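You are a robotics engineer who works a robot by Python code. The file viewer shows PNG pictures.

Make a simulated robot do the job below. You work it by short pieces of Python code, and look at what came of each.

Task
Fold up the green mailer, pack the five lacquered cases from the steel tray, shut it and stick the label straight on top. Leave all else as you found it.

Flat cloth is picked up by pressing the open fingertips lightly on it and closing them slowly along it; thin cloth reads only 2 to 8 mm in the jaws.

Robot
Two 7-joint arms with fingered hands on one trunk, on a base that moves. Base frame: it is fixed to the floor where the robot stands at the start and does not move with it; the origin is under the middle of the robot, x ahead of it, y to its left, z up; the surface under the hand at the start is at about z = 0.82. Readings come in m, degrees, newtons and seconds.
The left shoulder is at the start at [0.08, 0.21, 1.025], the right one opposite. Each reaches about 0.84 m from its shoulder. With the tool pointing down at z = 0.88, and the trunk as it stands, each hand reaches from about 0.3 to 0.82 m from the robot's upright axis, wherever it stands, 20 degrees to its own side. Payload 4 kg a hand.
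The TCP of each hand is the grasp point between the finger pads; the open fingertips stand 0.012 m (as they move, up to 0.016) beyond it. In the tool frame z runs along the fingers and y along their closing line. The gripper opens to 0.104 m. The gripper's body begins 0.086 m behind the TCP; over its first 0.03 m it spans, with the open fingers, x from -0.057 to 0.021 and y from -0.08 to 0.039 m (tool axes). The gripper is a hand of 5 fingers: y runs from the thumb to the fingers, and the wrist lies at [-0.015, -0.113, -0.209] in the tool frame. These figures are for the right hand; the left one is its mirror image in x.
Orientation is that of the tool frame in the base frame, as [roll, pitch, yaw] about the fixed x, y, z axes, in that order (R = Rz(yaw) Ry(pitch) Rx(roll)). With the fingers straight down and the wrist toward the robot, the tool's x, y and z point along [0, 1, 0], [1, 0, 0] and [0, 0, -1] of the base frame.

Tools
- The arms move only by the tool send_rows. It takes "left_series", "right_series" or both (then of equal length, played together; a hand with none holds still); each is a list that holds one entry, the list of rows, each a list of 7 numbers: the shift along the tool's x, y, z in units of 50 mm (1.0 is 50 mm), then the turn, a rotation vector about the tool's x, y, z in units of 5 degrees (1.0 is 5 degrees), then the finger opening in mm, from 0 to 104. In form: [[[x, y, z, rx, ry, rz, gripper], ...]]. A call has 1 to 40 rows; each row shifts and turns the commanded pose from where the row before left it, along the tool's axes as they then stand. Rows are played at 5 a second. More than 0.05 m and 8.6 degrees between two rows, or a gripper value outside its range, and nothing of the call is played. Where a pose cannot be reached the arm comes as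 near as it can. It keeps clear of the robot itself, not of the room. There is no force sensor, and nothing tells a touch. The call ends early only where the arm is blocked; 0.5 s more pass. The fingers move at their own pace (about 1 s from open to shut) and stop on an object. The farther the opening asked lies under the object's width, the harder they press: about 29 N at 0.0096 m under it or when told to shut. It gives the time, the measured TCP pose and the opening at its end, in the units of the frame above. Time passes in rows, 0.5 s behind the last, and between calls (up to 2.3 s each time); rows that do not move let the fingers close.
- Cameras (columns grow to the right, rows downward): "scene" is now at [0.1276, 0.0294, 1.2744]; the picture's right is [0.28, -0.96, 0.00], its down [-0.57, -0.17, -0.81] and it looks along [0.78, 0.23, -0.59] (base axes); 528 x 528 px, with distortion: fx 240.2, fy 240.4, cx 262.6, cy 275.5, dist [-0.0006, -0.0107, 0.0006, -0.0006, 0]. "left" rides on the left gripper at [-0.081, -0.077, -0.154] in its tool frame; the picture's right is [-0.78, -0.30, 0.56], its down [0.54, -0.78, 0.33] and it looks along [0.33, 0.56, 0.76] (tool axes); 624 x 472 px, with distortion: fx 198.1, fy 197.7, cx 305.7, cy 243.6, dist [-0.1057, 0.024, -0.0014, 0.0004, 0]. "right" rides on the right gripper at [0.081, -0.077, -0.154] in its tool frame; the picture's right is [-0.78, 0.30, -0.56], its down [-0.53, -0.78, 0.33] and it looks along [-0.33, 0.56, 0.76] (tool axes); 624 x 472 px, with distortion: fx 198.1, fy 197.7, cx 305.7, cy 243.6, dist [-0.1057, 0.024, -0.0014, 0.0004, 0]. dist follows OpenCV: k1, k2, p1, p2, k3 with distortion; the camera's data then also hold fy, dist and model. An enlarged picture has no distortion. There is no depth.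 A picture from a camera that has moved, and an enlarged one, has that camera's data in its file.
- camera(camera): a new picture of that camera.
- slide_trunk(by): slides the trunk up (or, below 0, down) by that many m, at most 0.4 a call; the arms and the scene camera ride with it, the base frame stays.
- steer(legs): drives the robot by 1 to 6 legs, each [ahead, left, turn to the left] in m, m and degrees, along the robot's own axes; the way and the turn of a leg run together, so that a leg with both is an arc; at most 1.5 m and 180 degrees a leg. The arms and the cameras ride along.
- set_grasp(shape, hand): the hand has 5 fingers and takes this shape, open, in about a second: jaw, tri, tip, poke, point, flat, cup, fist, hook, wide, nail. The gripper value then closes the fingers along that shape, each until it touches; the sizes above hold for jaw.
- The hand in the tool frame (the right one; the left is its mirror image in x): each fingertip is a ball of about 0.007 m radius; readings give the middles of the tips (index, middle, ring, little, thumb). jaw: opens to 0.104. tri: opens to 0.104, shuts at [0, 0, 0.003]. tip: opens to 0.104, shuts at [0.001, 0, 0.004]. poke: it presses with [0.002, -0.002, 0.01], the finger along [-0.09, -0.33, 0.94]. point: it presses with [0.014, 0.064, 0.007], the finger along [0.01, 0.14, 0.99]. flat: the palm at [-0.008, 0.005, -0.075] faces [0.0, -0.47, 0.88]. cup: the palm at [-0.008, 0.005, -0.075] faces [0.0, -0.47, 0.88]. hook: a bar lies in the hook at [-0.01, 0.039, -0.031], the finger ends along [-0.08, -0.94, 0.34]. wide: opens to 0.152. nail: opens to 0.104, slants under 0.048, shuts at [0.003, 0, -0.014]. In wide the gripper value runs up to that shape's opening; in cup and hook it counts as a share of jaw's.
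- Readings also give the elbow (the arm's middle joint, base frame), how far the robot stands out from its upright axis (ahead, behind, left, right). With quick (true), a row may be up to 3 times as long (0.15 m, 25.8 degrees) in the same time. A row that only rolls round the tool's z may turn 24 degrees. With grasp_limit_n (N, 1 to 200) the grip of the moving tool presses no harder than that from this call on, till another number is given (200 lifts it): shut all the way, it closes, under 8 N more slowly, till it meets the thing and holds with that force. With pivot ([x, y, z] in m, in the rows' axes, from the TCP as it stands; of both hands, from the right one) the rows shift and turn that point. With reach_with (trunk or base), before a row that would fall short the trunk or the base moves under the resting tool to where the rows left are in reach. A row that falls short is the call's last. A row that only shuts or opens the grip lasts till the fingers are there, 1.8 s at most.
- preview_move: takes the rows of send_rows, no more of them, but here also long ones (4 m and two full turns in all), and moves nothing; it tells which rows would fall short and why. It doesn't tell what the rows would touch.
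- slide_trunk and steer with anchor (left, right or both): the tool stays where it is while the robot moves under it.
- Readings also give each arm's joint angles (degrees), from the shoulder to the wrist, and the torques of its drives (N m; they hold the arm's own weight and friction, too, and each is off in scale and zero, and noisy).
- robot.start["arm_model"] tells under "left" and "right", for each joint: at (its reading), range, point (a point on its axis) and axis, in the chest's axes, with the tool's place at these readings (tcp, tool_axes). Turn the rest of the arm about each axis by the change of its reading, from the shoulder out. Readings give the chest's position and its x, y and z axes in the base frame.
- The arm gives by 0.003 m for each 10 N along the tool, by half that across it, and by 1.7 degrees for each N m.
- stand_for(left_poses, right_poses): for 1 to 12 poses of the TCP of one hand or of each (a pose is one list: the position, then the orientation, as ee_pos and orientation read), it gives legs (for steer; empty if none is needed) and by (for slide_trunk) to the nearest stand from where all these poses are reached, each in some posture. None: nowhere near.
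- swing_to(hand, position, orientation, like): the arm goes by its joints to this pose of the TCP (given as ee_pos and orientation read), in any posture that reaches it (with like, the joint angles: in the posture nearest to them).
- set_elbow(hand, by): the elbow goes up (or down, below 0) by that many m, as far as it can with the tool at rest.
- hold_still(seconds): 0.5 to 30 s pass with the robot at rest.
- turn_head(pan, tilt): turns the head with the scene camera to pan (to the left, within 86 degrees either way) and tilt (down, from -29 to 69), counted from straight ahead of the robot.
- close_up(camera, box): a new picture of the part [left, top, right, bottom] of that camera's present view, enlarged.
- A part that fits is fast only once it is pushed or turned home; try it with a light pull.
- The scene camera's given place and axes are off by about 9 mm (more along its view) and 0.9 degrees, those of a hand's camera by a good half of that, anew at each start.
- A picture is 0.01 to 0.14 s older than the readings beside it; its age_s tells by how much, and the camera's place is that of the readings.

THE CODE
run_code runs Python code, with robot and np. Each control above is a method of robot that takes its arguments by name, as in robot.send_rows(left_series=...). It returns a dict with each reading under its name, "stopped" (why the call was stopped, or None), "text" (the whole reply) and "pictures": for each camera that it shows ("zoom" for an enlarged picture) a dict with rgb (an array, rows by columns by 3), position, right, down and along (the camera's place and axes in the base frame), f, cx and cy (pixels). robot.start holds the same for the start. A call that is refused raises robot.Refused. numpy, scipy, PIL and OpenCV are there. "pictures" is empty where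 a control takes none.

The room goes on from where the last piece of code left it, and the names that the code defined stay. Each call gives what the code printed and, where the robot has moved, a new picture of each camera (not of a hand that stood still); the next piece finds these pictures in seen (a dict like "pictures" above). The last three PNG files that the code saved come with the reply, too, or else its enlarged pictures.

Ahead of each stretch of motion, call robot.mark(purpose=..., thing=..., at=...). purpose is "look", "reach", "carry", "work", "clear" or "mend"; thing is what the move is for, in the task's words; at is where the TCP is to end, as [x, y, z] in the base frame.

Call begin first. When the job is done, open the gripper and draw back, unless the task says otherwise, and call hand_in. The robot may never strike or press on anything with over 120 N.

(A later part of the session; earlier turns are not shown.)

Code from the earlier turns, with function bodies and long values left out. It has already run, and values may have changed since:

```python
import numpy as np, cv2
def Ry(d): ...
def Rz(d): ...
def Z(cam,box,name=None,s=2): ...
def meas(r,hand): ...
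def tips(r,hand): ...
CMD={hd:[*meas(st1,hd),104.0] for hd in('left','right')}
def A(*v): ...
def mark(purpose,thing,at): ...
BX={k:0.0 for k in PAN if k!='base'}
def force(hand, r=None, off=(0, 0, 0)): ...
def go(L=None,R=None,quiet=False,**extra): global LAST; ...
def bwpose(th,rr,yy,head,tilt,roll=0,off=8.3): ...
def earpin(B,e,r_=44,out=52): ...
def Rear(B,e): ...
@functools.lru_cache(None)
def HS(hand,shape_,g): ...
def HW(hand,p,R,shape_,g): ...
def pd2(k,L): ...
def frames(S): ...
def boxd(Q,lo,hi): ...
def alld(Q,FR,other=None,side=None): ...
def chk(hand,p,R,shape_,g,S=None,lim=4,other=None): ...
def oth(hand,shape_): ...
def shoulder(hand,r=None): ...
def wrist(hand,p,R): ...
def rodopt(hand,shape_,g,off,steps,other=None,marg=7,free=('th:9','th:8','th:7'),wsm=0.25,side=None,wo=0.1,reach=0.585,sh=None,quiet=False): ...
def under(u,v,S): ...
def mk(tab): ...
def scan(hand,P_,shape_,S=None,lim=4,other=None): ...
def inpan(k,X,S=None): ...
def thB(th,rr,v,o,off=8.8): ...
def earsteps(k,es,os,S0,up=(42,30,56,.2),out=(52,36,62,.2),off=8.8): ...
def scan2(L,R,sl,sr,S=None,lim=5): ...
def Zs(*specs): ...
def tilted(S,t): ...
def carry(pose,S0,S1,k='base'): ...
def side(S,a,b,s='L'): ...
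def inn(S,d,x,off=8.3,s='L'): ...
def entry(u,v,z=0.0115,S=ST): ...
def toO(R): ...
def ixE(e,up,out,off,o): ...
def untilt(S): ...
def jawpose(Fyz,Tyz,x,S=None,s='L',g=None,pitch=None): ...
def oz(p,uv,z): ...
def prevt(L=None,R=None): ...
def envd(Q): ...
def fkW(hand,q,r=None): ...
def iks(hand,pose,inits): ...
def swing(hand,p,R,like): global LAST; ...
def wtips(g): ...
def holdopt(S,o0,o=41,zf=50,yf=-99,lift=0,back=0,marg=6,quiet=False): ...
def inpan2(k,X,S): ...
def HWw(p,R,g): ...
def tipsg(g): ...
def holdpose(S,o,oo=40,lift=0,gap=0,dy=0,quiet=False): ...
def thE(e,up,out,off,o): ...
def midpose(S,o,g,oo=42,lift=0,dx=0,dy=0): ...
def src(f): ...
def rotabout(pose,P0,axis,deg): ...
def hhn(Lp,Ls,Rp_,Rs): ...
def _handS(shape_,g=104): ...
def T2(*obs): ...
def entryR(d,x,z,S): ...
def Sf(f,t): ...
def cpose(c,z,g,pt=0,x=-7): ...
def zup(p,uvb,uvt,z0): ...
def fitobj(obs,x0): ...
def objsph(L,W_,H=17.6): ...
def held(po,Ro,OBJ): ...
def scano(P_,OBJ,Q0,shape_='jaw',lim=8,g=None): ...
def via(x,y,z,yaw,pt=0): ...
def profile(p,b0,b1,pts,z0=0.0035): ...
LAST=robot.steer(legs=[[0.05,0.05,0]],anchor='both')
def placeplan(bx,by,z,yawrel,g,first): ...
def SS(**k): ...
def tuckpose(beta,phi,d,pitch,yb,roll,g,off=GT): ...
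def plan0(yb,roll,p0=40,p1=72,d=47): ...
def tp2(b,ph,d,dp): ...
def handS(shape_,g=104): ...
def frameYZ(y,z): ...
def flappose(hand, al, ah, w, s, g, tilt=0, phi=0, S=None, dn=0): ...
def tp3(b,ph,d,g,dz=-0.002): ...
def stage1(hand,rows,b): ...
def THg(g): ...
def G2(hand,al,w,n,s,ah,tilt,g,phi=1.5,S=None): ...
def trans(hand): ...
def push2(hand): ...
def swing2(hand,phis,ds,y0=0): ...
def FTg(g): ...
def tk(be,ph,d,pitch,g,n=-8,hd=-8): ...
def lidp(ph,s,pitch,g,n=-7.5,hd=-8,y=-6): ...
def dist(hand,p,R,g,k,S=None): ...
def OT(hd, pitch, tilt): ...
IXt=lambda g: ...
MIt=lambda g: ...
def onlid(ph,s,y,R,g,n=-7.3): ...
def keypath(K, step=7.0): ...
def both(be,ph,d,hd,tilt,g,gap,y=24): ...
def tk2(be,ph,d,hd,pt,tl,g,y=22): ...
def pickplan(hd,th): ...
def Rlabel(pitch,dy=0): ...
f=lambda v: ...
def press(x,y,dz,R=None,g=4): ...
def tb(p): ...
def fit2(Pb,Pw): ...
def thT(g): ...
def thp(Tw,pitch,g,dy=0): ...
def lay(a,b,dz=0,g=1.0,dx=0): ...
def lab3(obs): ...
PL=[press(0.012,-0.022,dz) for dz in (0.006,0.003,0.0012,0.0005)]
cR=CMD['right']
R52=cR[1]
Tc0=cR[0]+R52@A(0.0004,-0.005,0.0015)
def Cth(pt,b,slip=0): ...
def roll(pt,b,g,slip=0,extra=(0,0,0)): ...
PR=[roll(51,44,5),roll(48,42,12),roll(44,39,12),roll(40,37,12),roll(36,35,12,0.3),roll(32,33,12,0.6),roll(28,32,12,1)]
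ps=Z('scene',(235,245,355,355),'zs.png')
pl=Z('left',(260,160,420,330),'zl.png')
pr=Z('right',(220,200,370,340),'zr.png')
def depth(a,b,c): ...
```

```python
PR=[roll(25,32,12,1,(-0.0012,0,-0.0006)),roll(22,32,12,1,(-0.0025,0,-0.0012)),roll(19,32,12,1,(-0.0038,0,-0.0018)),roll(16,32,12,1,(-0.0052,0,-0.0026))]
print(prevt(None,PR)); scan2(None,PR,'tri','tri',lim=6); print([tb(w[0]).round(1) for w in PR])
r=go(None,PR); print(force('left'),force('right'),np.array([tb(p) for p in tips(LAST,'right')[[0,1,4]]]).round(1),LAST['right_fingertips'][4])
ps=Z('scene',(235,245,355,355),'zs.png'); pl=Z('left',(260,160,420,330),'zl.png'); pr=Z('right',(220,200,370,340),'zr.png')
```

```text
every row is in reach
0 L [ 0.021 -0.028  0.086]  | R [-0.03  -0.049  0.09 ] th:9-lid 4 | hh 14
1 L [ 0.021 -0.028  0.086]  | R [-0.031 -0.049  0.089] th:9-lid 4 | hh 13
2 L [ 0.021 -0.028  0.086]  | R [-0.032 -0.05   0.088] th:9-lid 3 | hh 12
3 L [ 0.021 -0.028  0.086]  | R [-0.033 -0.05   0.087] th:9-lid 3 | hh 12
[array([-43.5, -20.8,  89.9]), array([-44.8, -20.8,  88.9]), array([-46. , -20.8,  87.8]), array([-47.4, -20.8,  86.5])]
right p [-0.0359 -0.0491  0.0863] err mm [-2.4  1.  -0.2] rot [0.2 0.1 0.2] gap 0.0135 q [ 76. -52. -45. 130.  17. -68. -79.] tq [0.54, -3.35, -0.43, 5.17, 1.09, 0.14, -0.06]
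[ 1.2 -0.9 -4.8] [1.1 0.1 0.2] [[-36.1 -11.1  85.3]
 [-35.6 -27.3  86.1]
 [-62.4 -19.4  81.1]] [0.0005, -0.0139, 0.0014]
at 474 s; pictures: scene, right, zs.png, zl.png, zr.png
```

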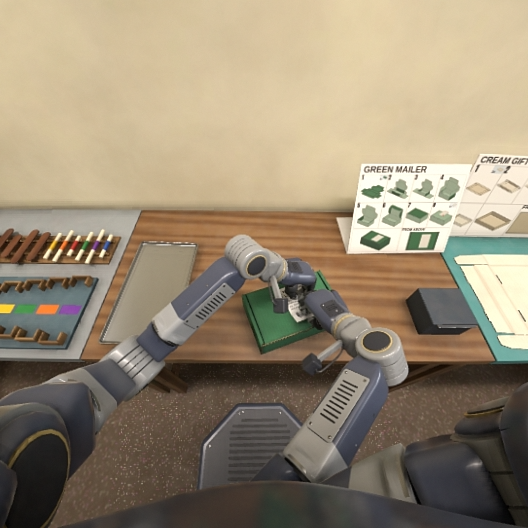

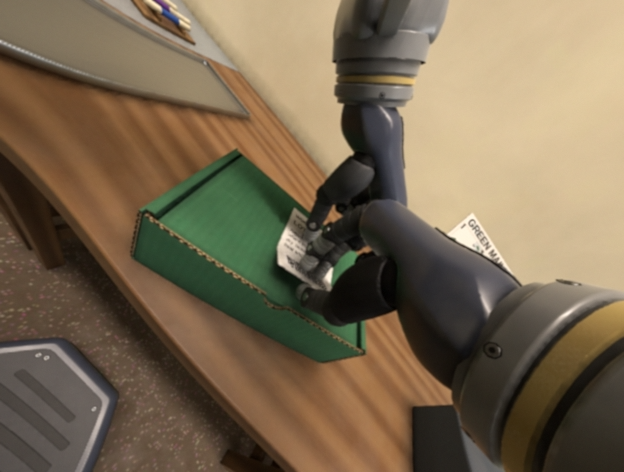

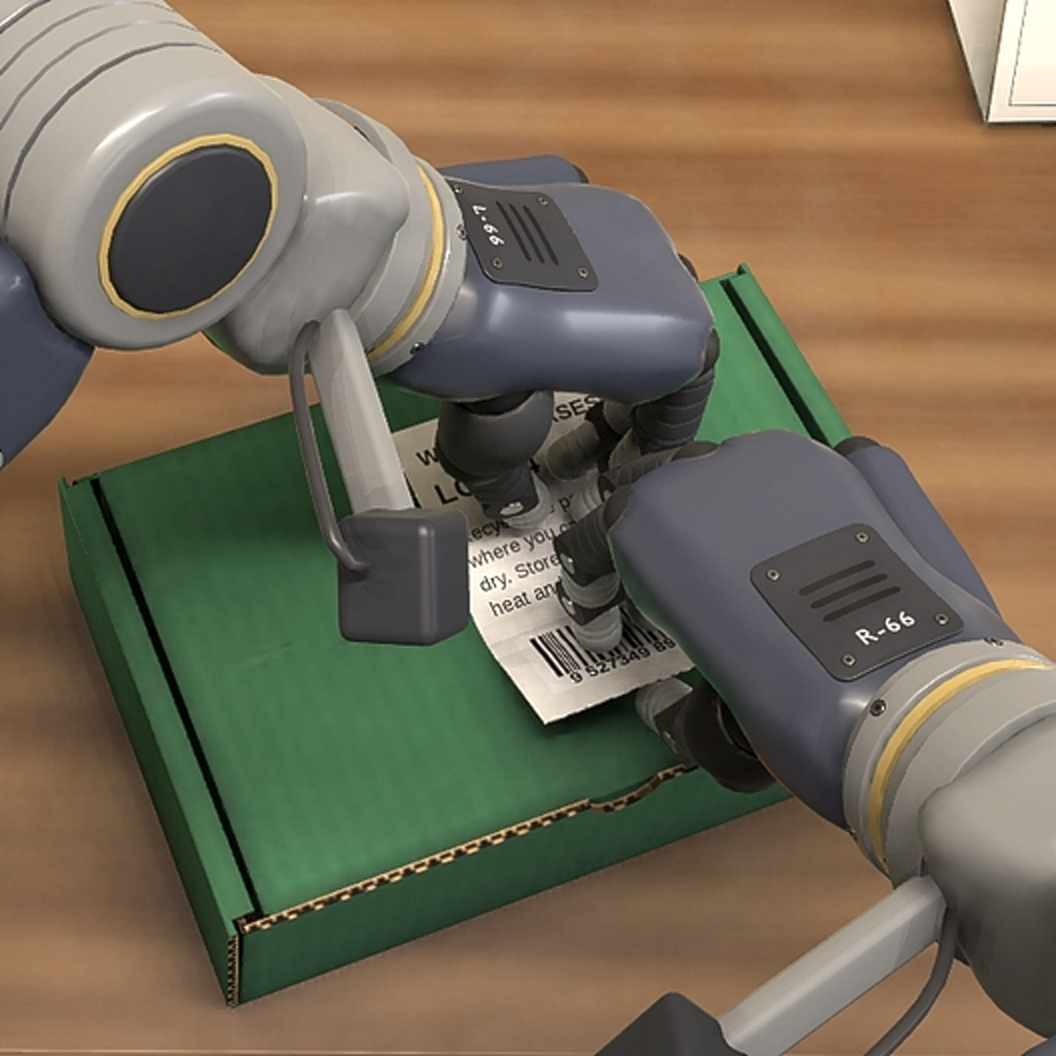

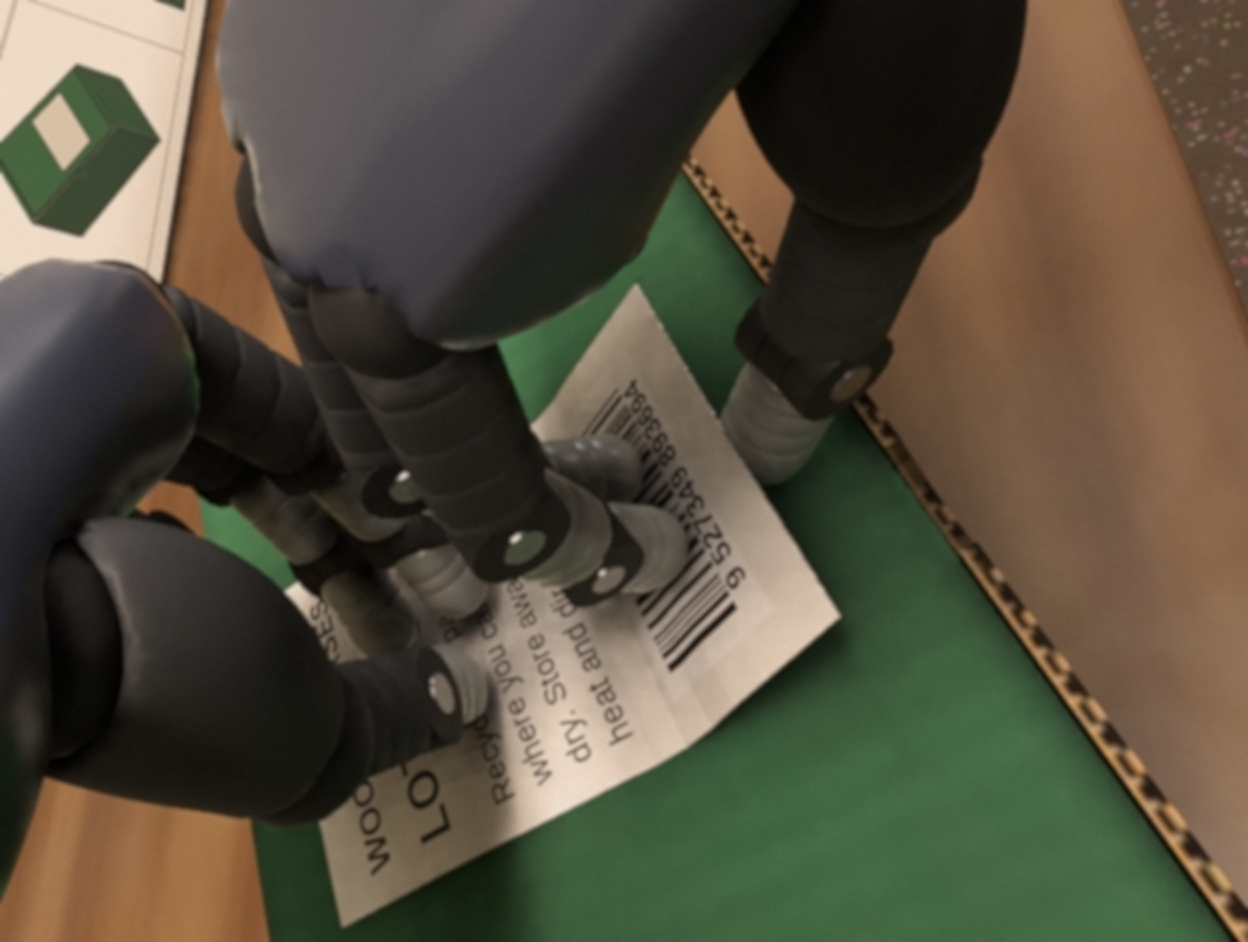

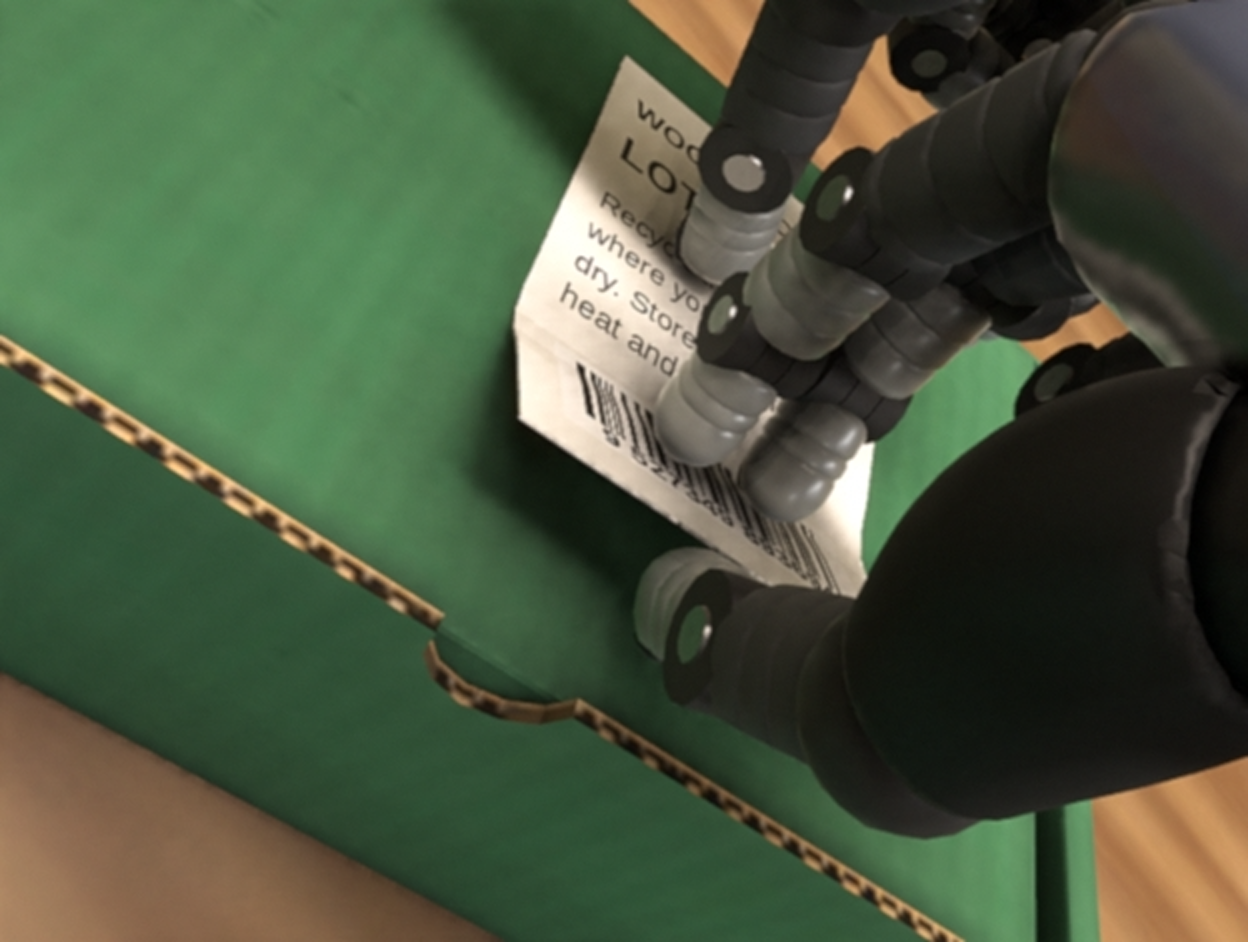

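```python
cR=CMD['right']; xb=Rz(BX['yaw'])@A(1,0,0); UP=A(0,0,1)
PR=[(cR[0]-xb*0.001+UP*0.0004,cR[1],17),(cR[0]-xb*0.0025+UP*0.001,cR[1],17)]
print(prevt(None,PR)); scan2(None,PR,'tri','tri',lim=6)
r=go(None,PR); print(force('left'),force('right'),np.array([tb(p) for p in tips(LAST,'right')[[0,1,4]]]).round(1),LAST['right_fingertips'][4])
ps=Z('scene',(235,245,355,355),'zs.png'); pl=Z('left',(260,160,420,330),'zl.png'); pr=Z('right',(220,200,370,340),'zr.png')
```

```text
every row is in reach
0 L [ 0.021 -0.029  0.086]  | R [-0.034 -0.05   0.087] th:9-F 5 th:9-lid 3 th:9-tuck 5 | hh 10
1 L [ 0.021 -0.029  0.086]  | R [-0.036 -0.051  0.088] th:9-F 5 th:9-lid 3 th:9-tuck 5 | hh 12
right p [-0.0377 -0.0493  0.088 ] err mm [-1.8  1.6  0.5] rot [0.2 0.1 0.2] gap 0.0166 q [ 76. -53. -44. 131.  17. -68. -80.] tq [0.41, -3.56, -0.28, 5.19, 0.88, 0.16, -0.03]
[ 1.3 -1.1 -5.1] [ 0.5 -0.2 -0.2] [[-36.2 -11.1  88.2]
 [-34.1 -25.8  88.3]
 [-66.9 -19.6  80.6]] [0.0002, -0.0173, 0.0028]
at 475 s; pictures: scene, right, zs.png, zl.png, zr.png
```

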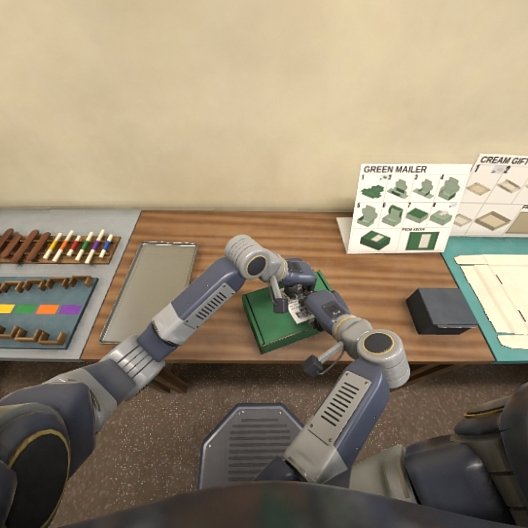

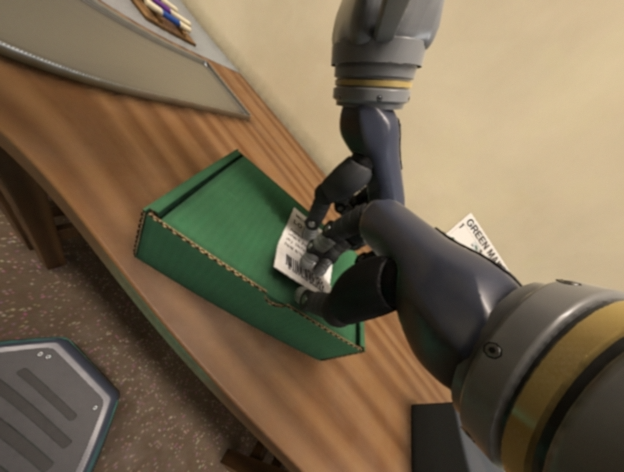

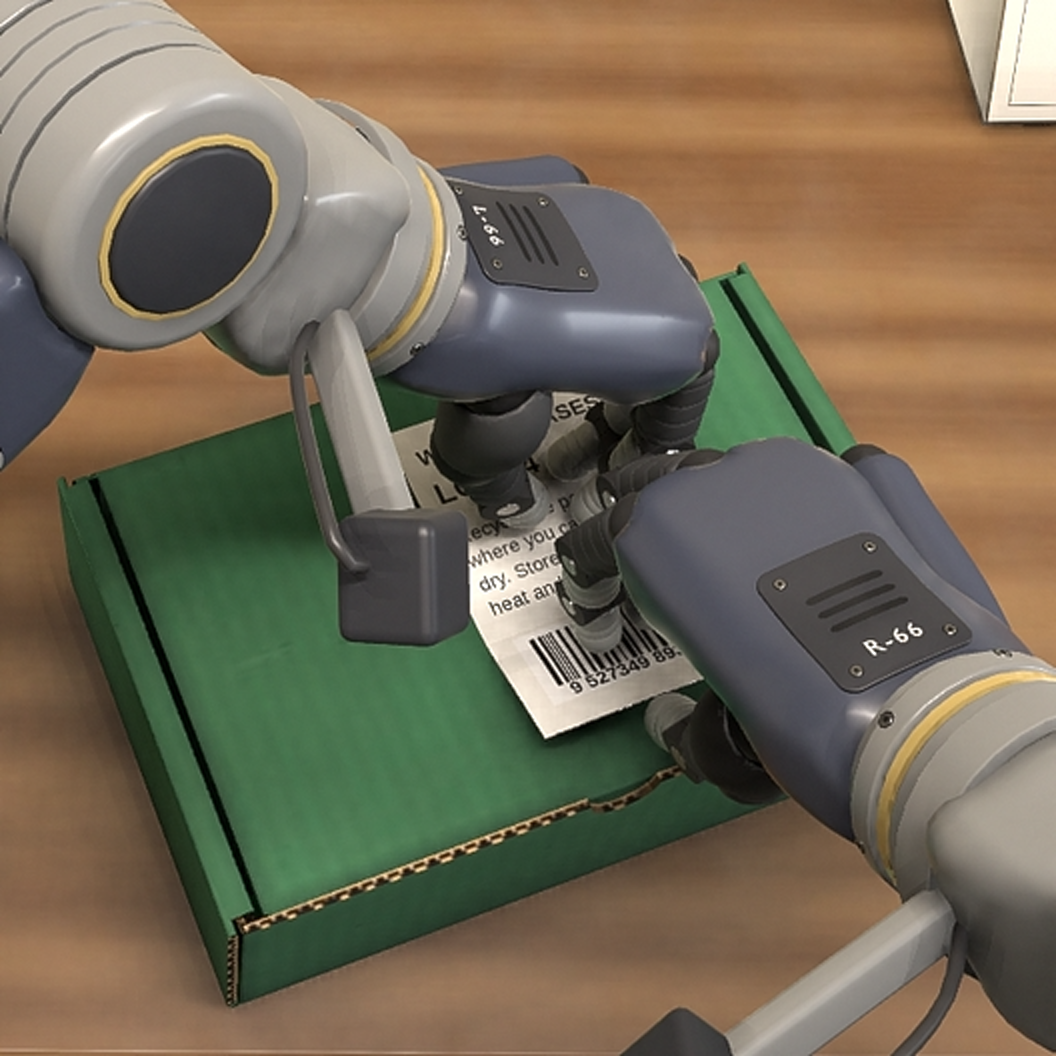

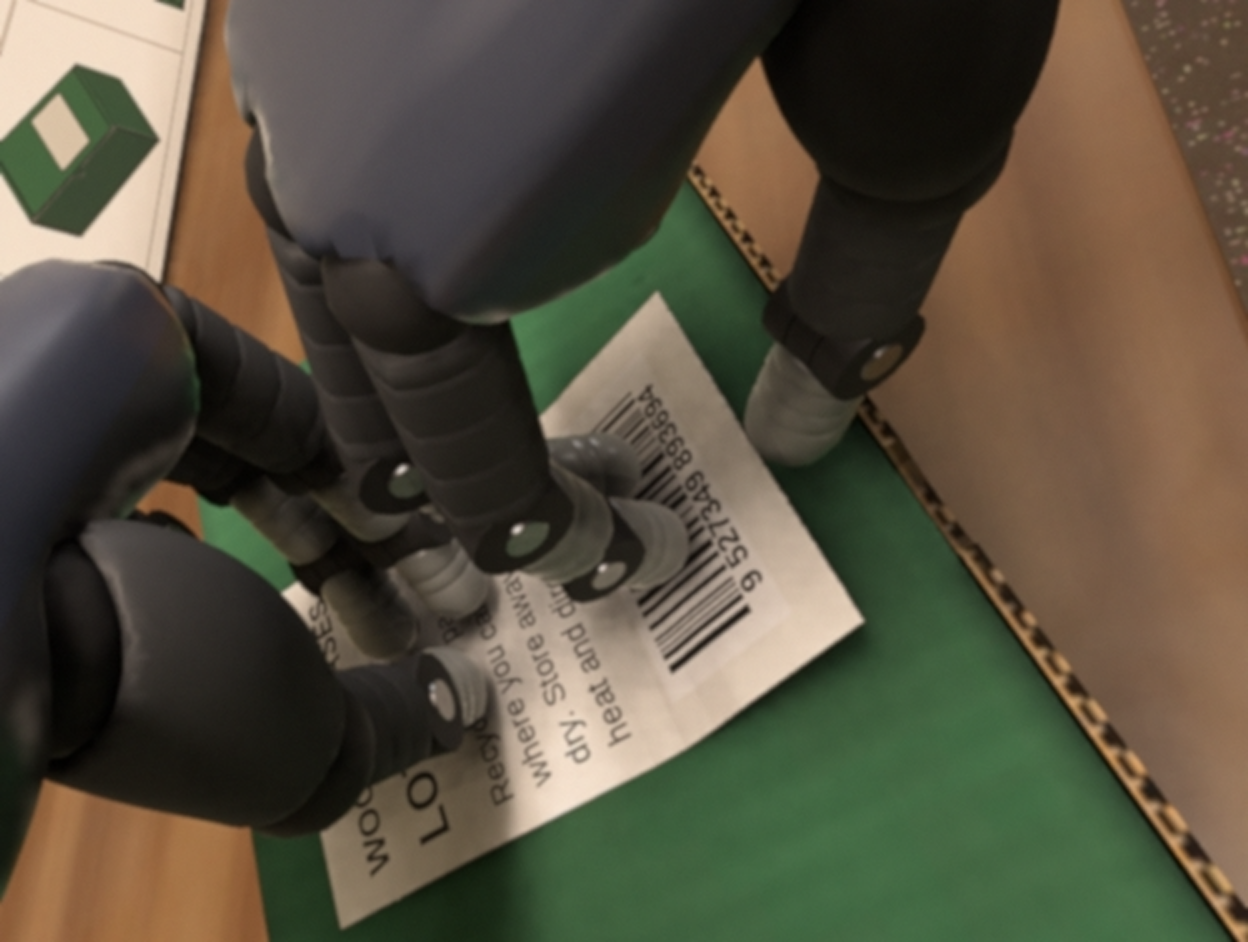

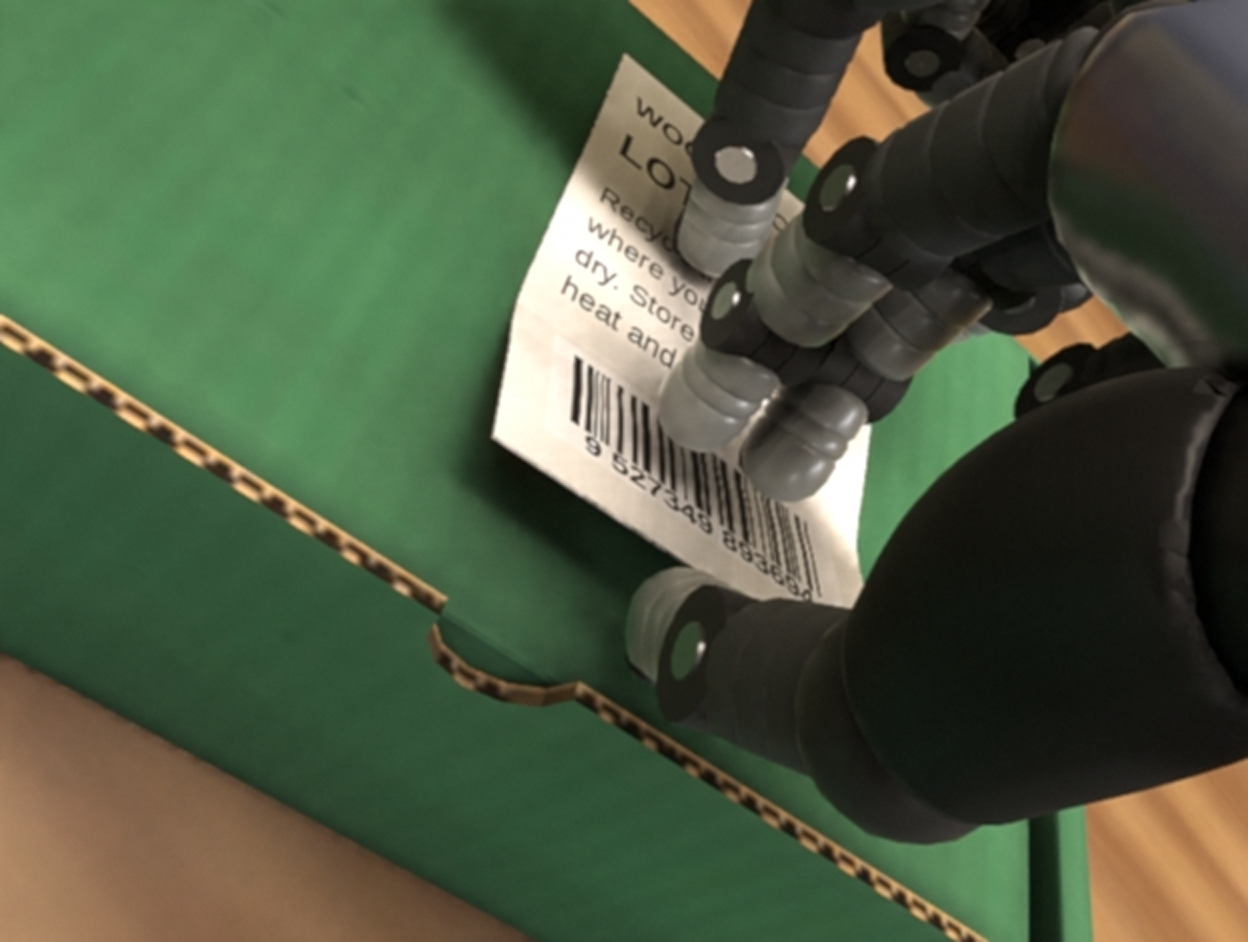

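```python
cR=CMD['right']; R16=cR[1]
def fgT(g): return A(0,0.0075+g*0.47,0.0038)
Fg0=cR[0]+R16@fgT(17)
def fpose(dx,dz,g,R=None):
    R=R16 if R is None else R; return (Fg0+xb*dx+UP*dz-R@fgT(g),R,g)
PR=[fpose(-0.001,0.002,22),fpose(-0.003,0.0045,28),fpose(-0.005,0.006,35),fpose(-0.006,0.005,42)]
print(prevt(None,PR)); scan2(None,PR+[fpose(-0.006,-0.011,42)],'tri','tri',lim=6)
r=go(None,PR); print(force('left'),force('right'),np.array([tb(p) for p in tips(LAST,'right')[[0,1,4]]]).round(1),LAST['right_fingertips'])
ps=Z('scene',(235,245,355,355),'zs.png'); pl=Z('left',(260,160,420,330),'zl.png'); pr=Z('right',(220,180,370,340),'zr.png')
```

```text
Traceback (most recent call last):
  File "code318", line 7, in <module>
    print(prevt(None,PR)); scan2(None,PR+[fpose(-0.006,-0.011,42)],'tri','tri',lim=6)
          ~~~~~^^^^^^^^^
  File "code119", line 8, in prevt
    return ' / '.join(l for l in robot.preview_move(**kw)['text'].split('\n') if 'reach' in l or 'short' in l)
                                 ~~~~~~~~~~~~~~~~~~^^^^^^
Refused: -47.00829282576586 is not a number from -30 to 30
at 475 s; pictures: none, as the robot has not moved
```

```python
def fgT(g): return A(0,0.0075+g*0.00047,0.0038)
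Fg0=cR[0]+R16@fgT(17)
PR=[fpose(-0.001,0.002,22),fpose(-0.003,0.0045,28),fpose(-0.005,0.006,35),fpose(-0.006,0.005,42)]
print([tb(w[0]).round(1) for w in PR])
print(prevt(None,PR)); scan2(None,PR+[fpose(-0.006,-0.011,42)],'tri','tri',lim=6)
```

```text
[array([-53.2, -21. ,  88.9]), array([-57.9, -21.1,  90.6]), array([-63. , -21.3,  91.2]), array([-67.2, -21.5,  89.3])]
every row is in reach
0 L [ 0.021 -0.029  0.086]  | R [-0.039 -0.052  0.089] th:9-F 2 th:9-lid 4 th:9-tuck 4 | hh 13
1 L [ 0.021 -0.029  0.086]  | R [-0.043 -0.054  0.091] th:9-F 4 | hh 15
2 L [ 0.021 -0.029  0.086]  | R [-0.048 -0.056  0.091]  | hh 18
3 L [ 0.021 -0.029  0.086]  | R [-0.052 -0.057  0.089]  | hh 20
4 L [ 0.021 -0.029  0.086]  | R [-0.052 -0.057  0.073] f0:9-lid -0 | hh 21
at 475 s; pictures: scene
```

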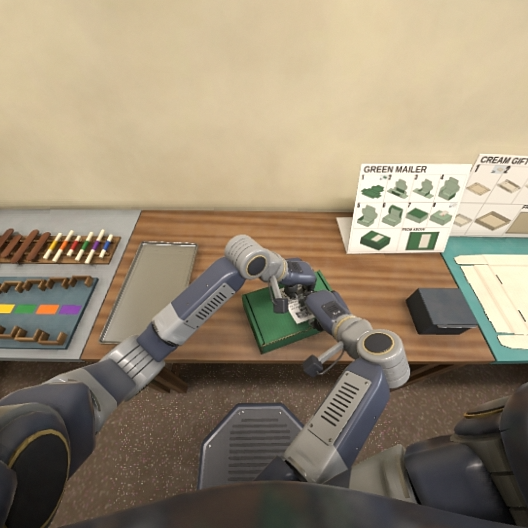

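```python
PR=[fpose(-0.002,0.003,21),fpose(-0.004,0.006,27),fpose(-0.005,0.007,34),fpose(-0.006,0.005,42)]
mark('clear','label',PR[-1][0])
r=go(None,PR); print(force('left'),force('right'),np.array([tb(p) for p in tips(LAST,'right')[[0,1,4]]]).round(1),LAST['right_fingertips'])
ps=Z('scene',(235,245,355,355),'zs.png'); pl=Z('left',(260,160,420,330),'zl.png'); pr=Z('right',(220,160,370,320),'zr.png')
```

```text
right p [-0.0533 -0.0565  0.0891] err mm [-1.4  0.8 -0.2] rot [0.2 0.1 0.2] gap 0.04 q [ 73. -53. -39. 133.  21. -69. -81.] tq [0.94, -2.76, -0.43, 5.45, 0.9, 0.24, -0.01]
[ 1.2 -0.7 -4.8] [ 1.3 -0.5 -0.1] [[-40.5 -11.1  92.6]
 [-39.6 -26.9  93.3]
 [-95.5 -22.7  78.5]] [[0.0077, 0.0281, 0.0039], [-0.0081, 0.0283, 0.0041], [-0.0252, -0.007, -0.055], [-0.0361, -0.0088, -0.0627], [-0.0006, -0.0292, 0.0028]]
at 477 s; pictures: scene, right, zs.png, zl.png, zr.png
```

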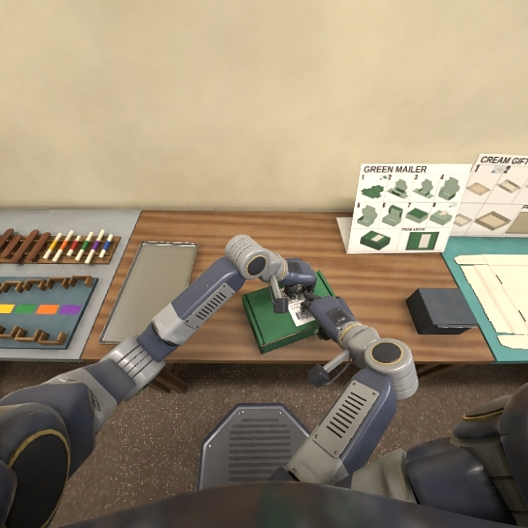

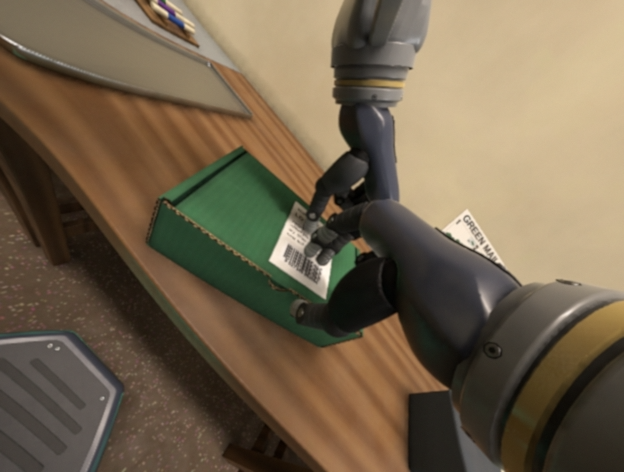

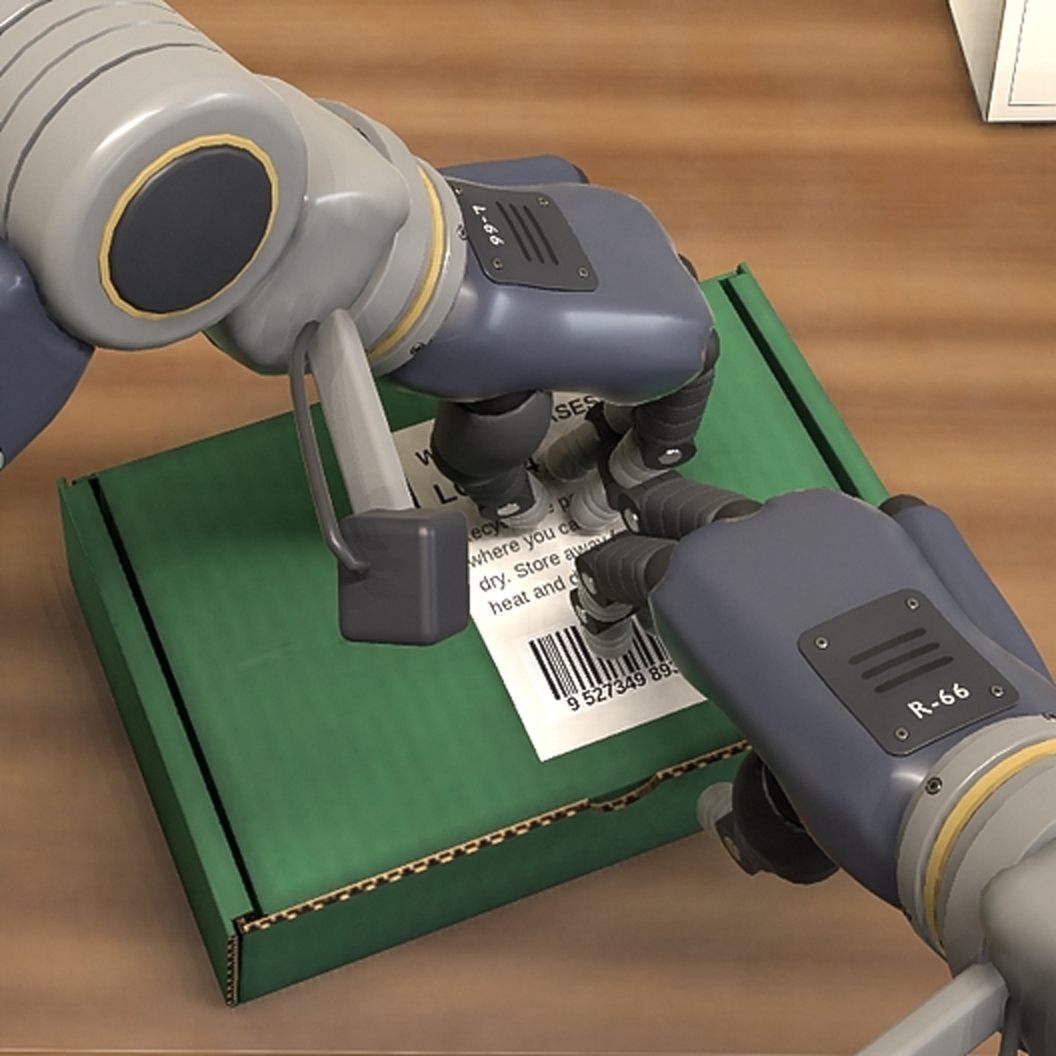

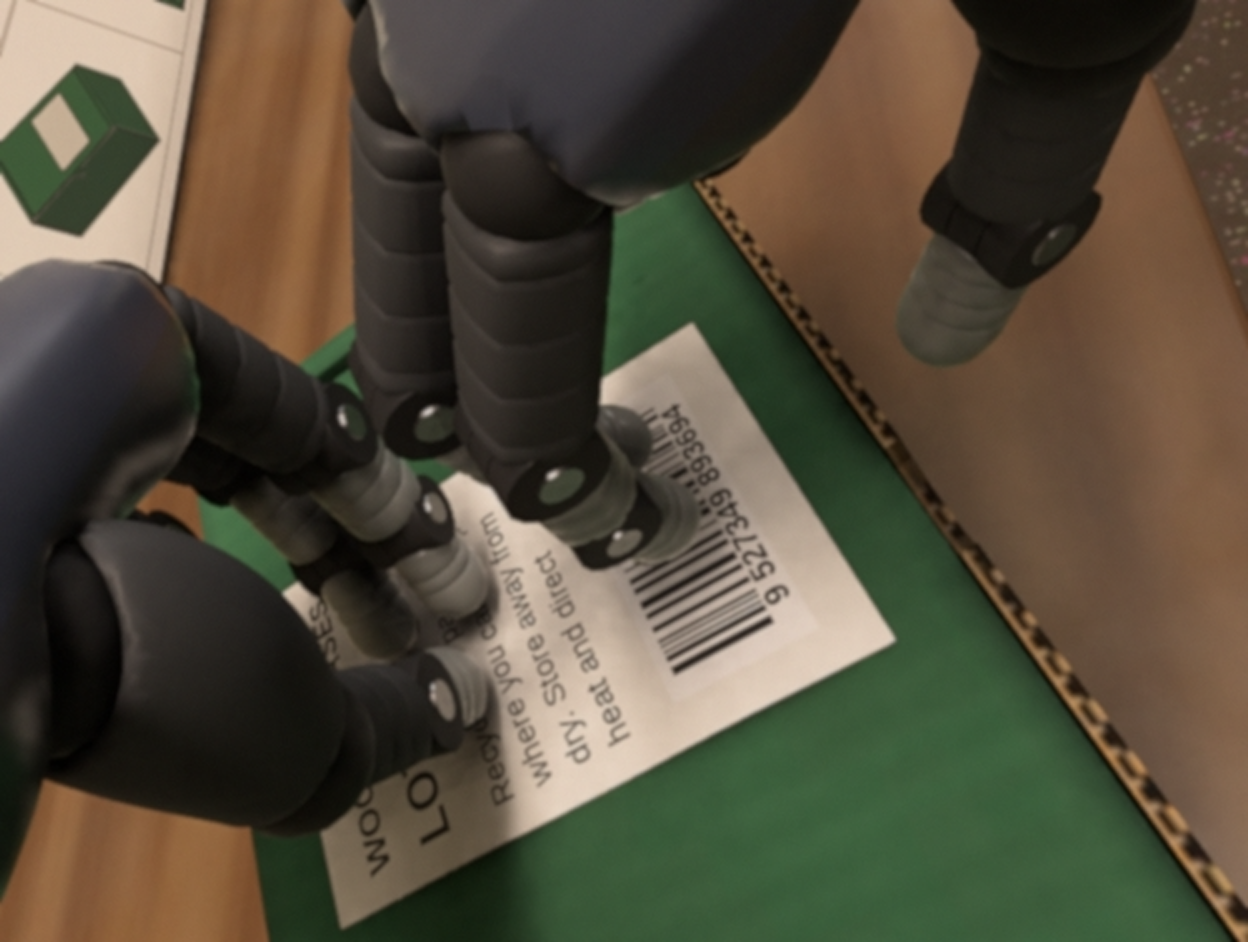

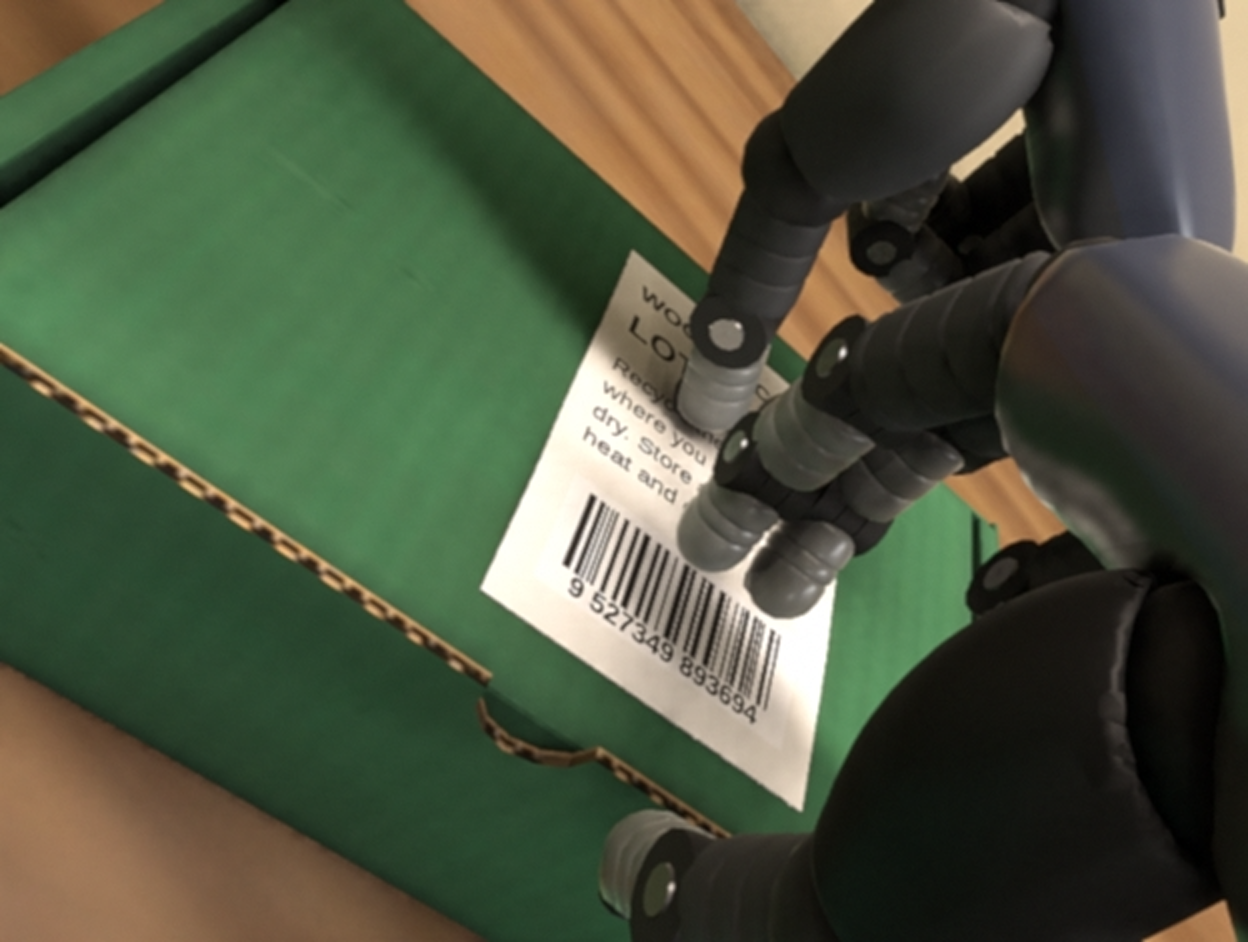

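```python
NL,e=T2((ps,(541,761)),(pl,(896,641)),(pr,(481,589))); FL,e2=T2((pl,(341,929)),(pr,(632,250))); NR,e3=T2((pl,(693,322)),(pr,(803,811)))
print(tb(NL).round(1),e,tb(FL).round(1),e2,tb(NR).round(1),e3)
a=oz(ps,(541,761),0.0705); b=oz(ps,(470,606),0.0715); c=oz(ps,(708,700),0.0705)
print('side',f(b-a)-BX['yaw'],'near',f(a-c)-90-BX['yaw'],f(FL-NL)-BX['yaw'])
PR=[fpose(-0.0065,dz,42) for dz in (-0.002,-0.007,-0.0105,-0.0125,-0.0125,-0.0125)]
PL=[press(0.012,-0.022,dz) for dz in (0.0005,0,-0.001,-0.002,-0.002,-0.002)]
print(prevt(PL,PR))
mark('work','label',PR[-1][0])
r=go(PL,PR,grasp_limit_n=30); print(force('left'),force('right'),np.array([tb(p) for p in tips(LAST,'right')[[0,1,4]]]).round(1),np.array([tb(p) for p in tips(LAST,'left')[[0,1,4]]]).round(1))
ps=Z('scene',(235,245,355,355),'zs.png'); pl=Z('left',(260,160,420,330),'zl.png'); pr=Z('right',(220,160,370,320),'zr.png')
```

```text
[-60.6  17.6  70. ] [1.5 1.5 0.8] [52.1 18.5 72.6] [0.9 0.9] [-61.1 -56.8  70.6] [0.6 0.6]
side -0.661754260016945 near 0.2582457399830531 0.45824573998305596
every row is in reach
left p [ 0.0206 -0.0285  0.0859] err mm [-2.7  2.3  8.1] rot [-0.4 -0.4 -0.4] gap 0.0035 q [  7.  32. -53.  91.  41. -71. -20.] tq [0.03, 7.13, 0.32, 1.31, -0.21, -0.03, -0.12]
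right p [-0.0525 -0.0575  0.0742] err mm [-0.1 -0.   2.4] rot [ 0.4 -0.2  0.1] gap 0.0405 q [ 75. -54. -37. 130.  24. -68. -86.] tq [0.96, -3.37, 0.35, 4.18, 0.34, -0.09, -0.04]
[ 0.4 -0.7 -8.2] [ 0.7  0.1 -3.8] [[-40.1 -11.1  77.5]
 [-39.6 -29.6  78.3]
 [-95.  -23.8  63.4]] [[  1.4 -27.1  82.6]
 [ 19.8 -27.9  82.8]
 [ 10.7 -10.1  81.9]]
at 478 s; pictures: scene, right, zs.png, zl.png, zr.png
```

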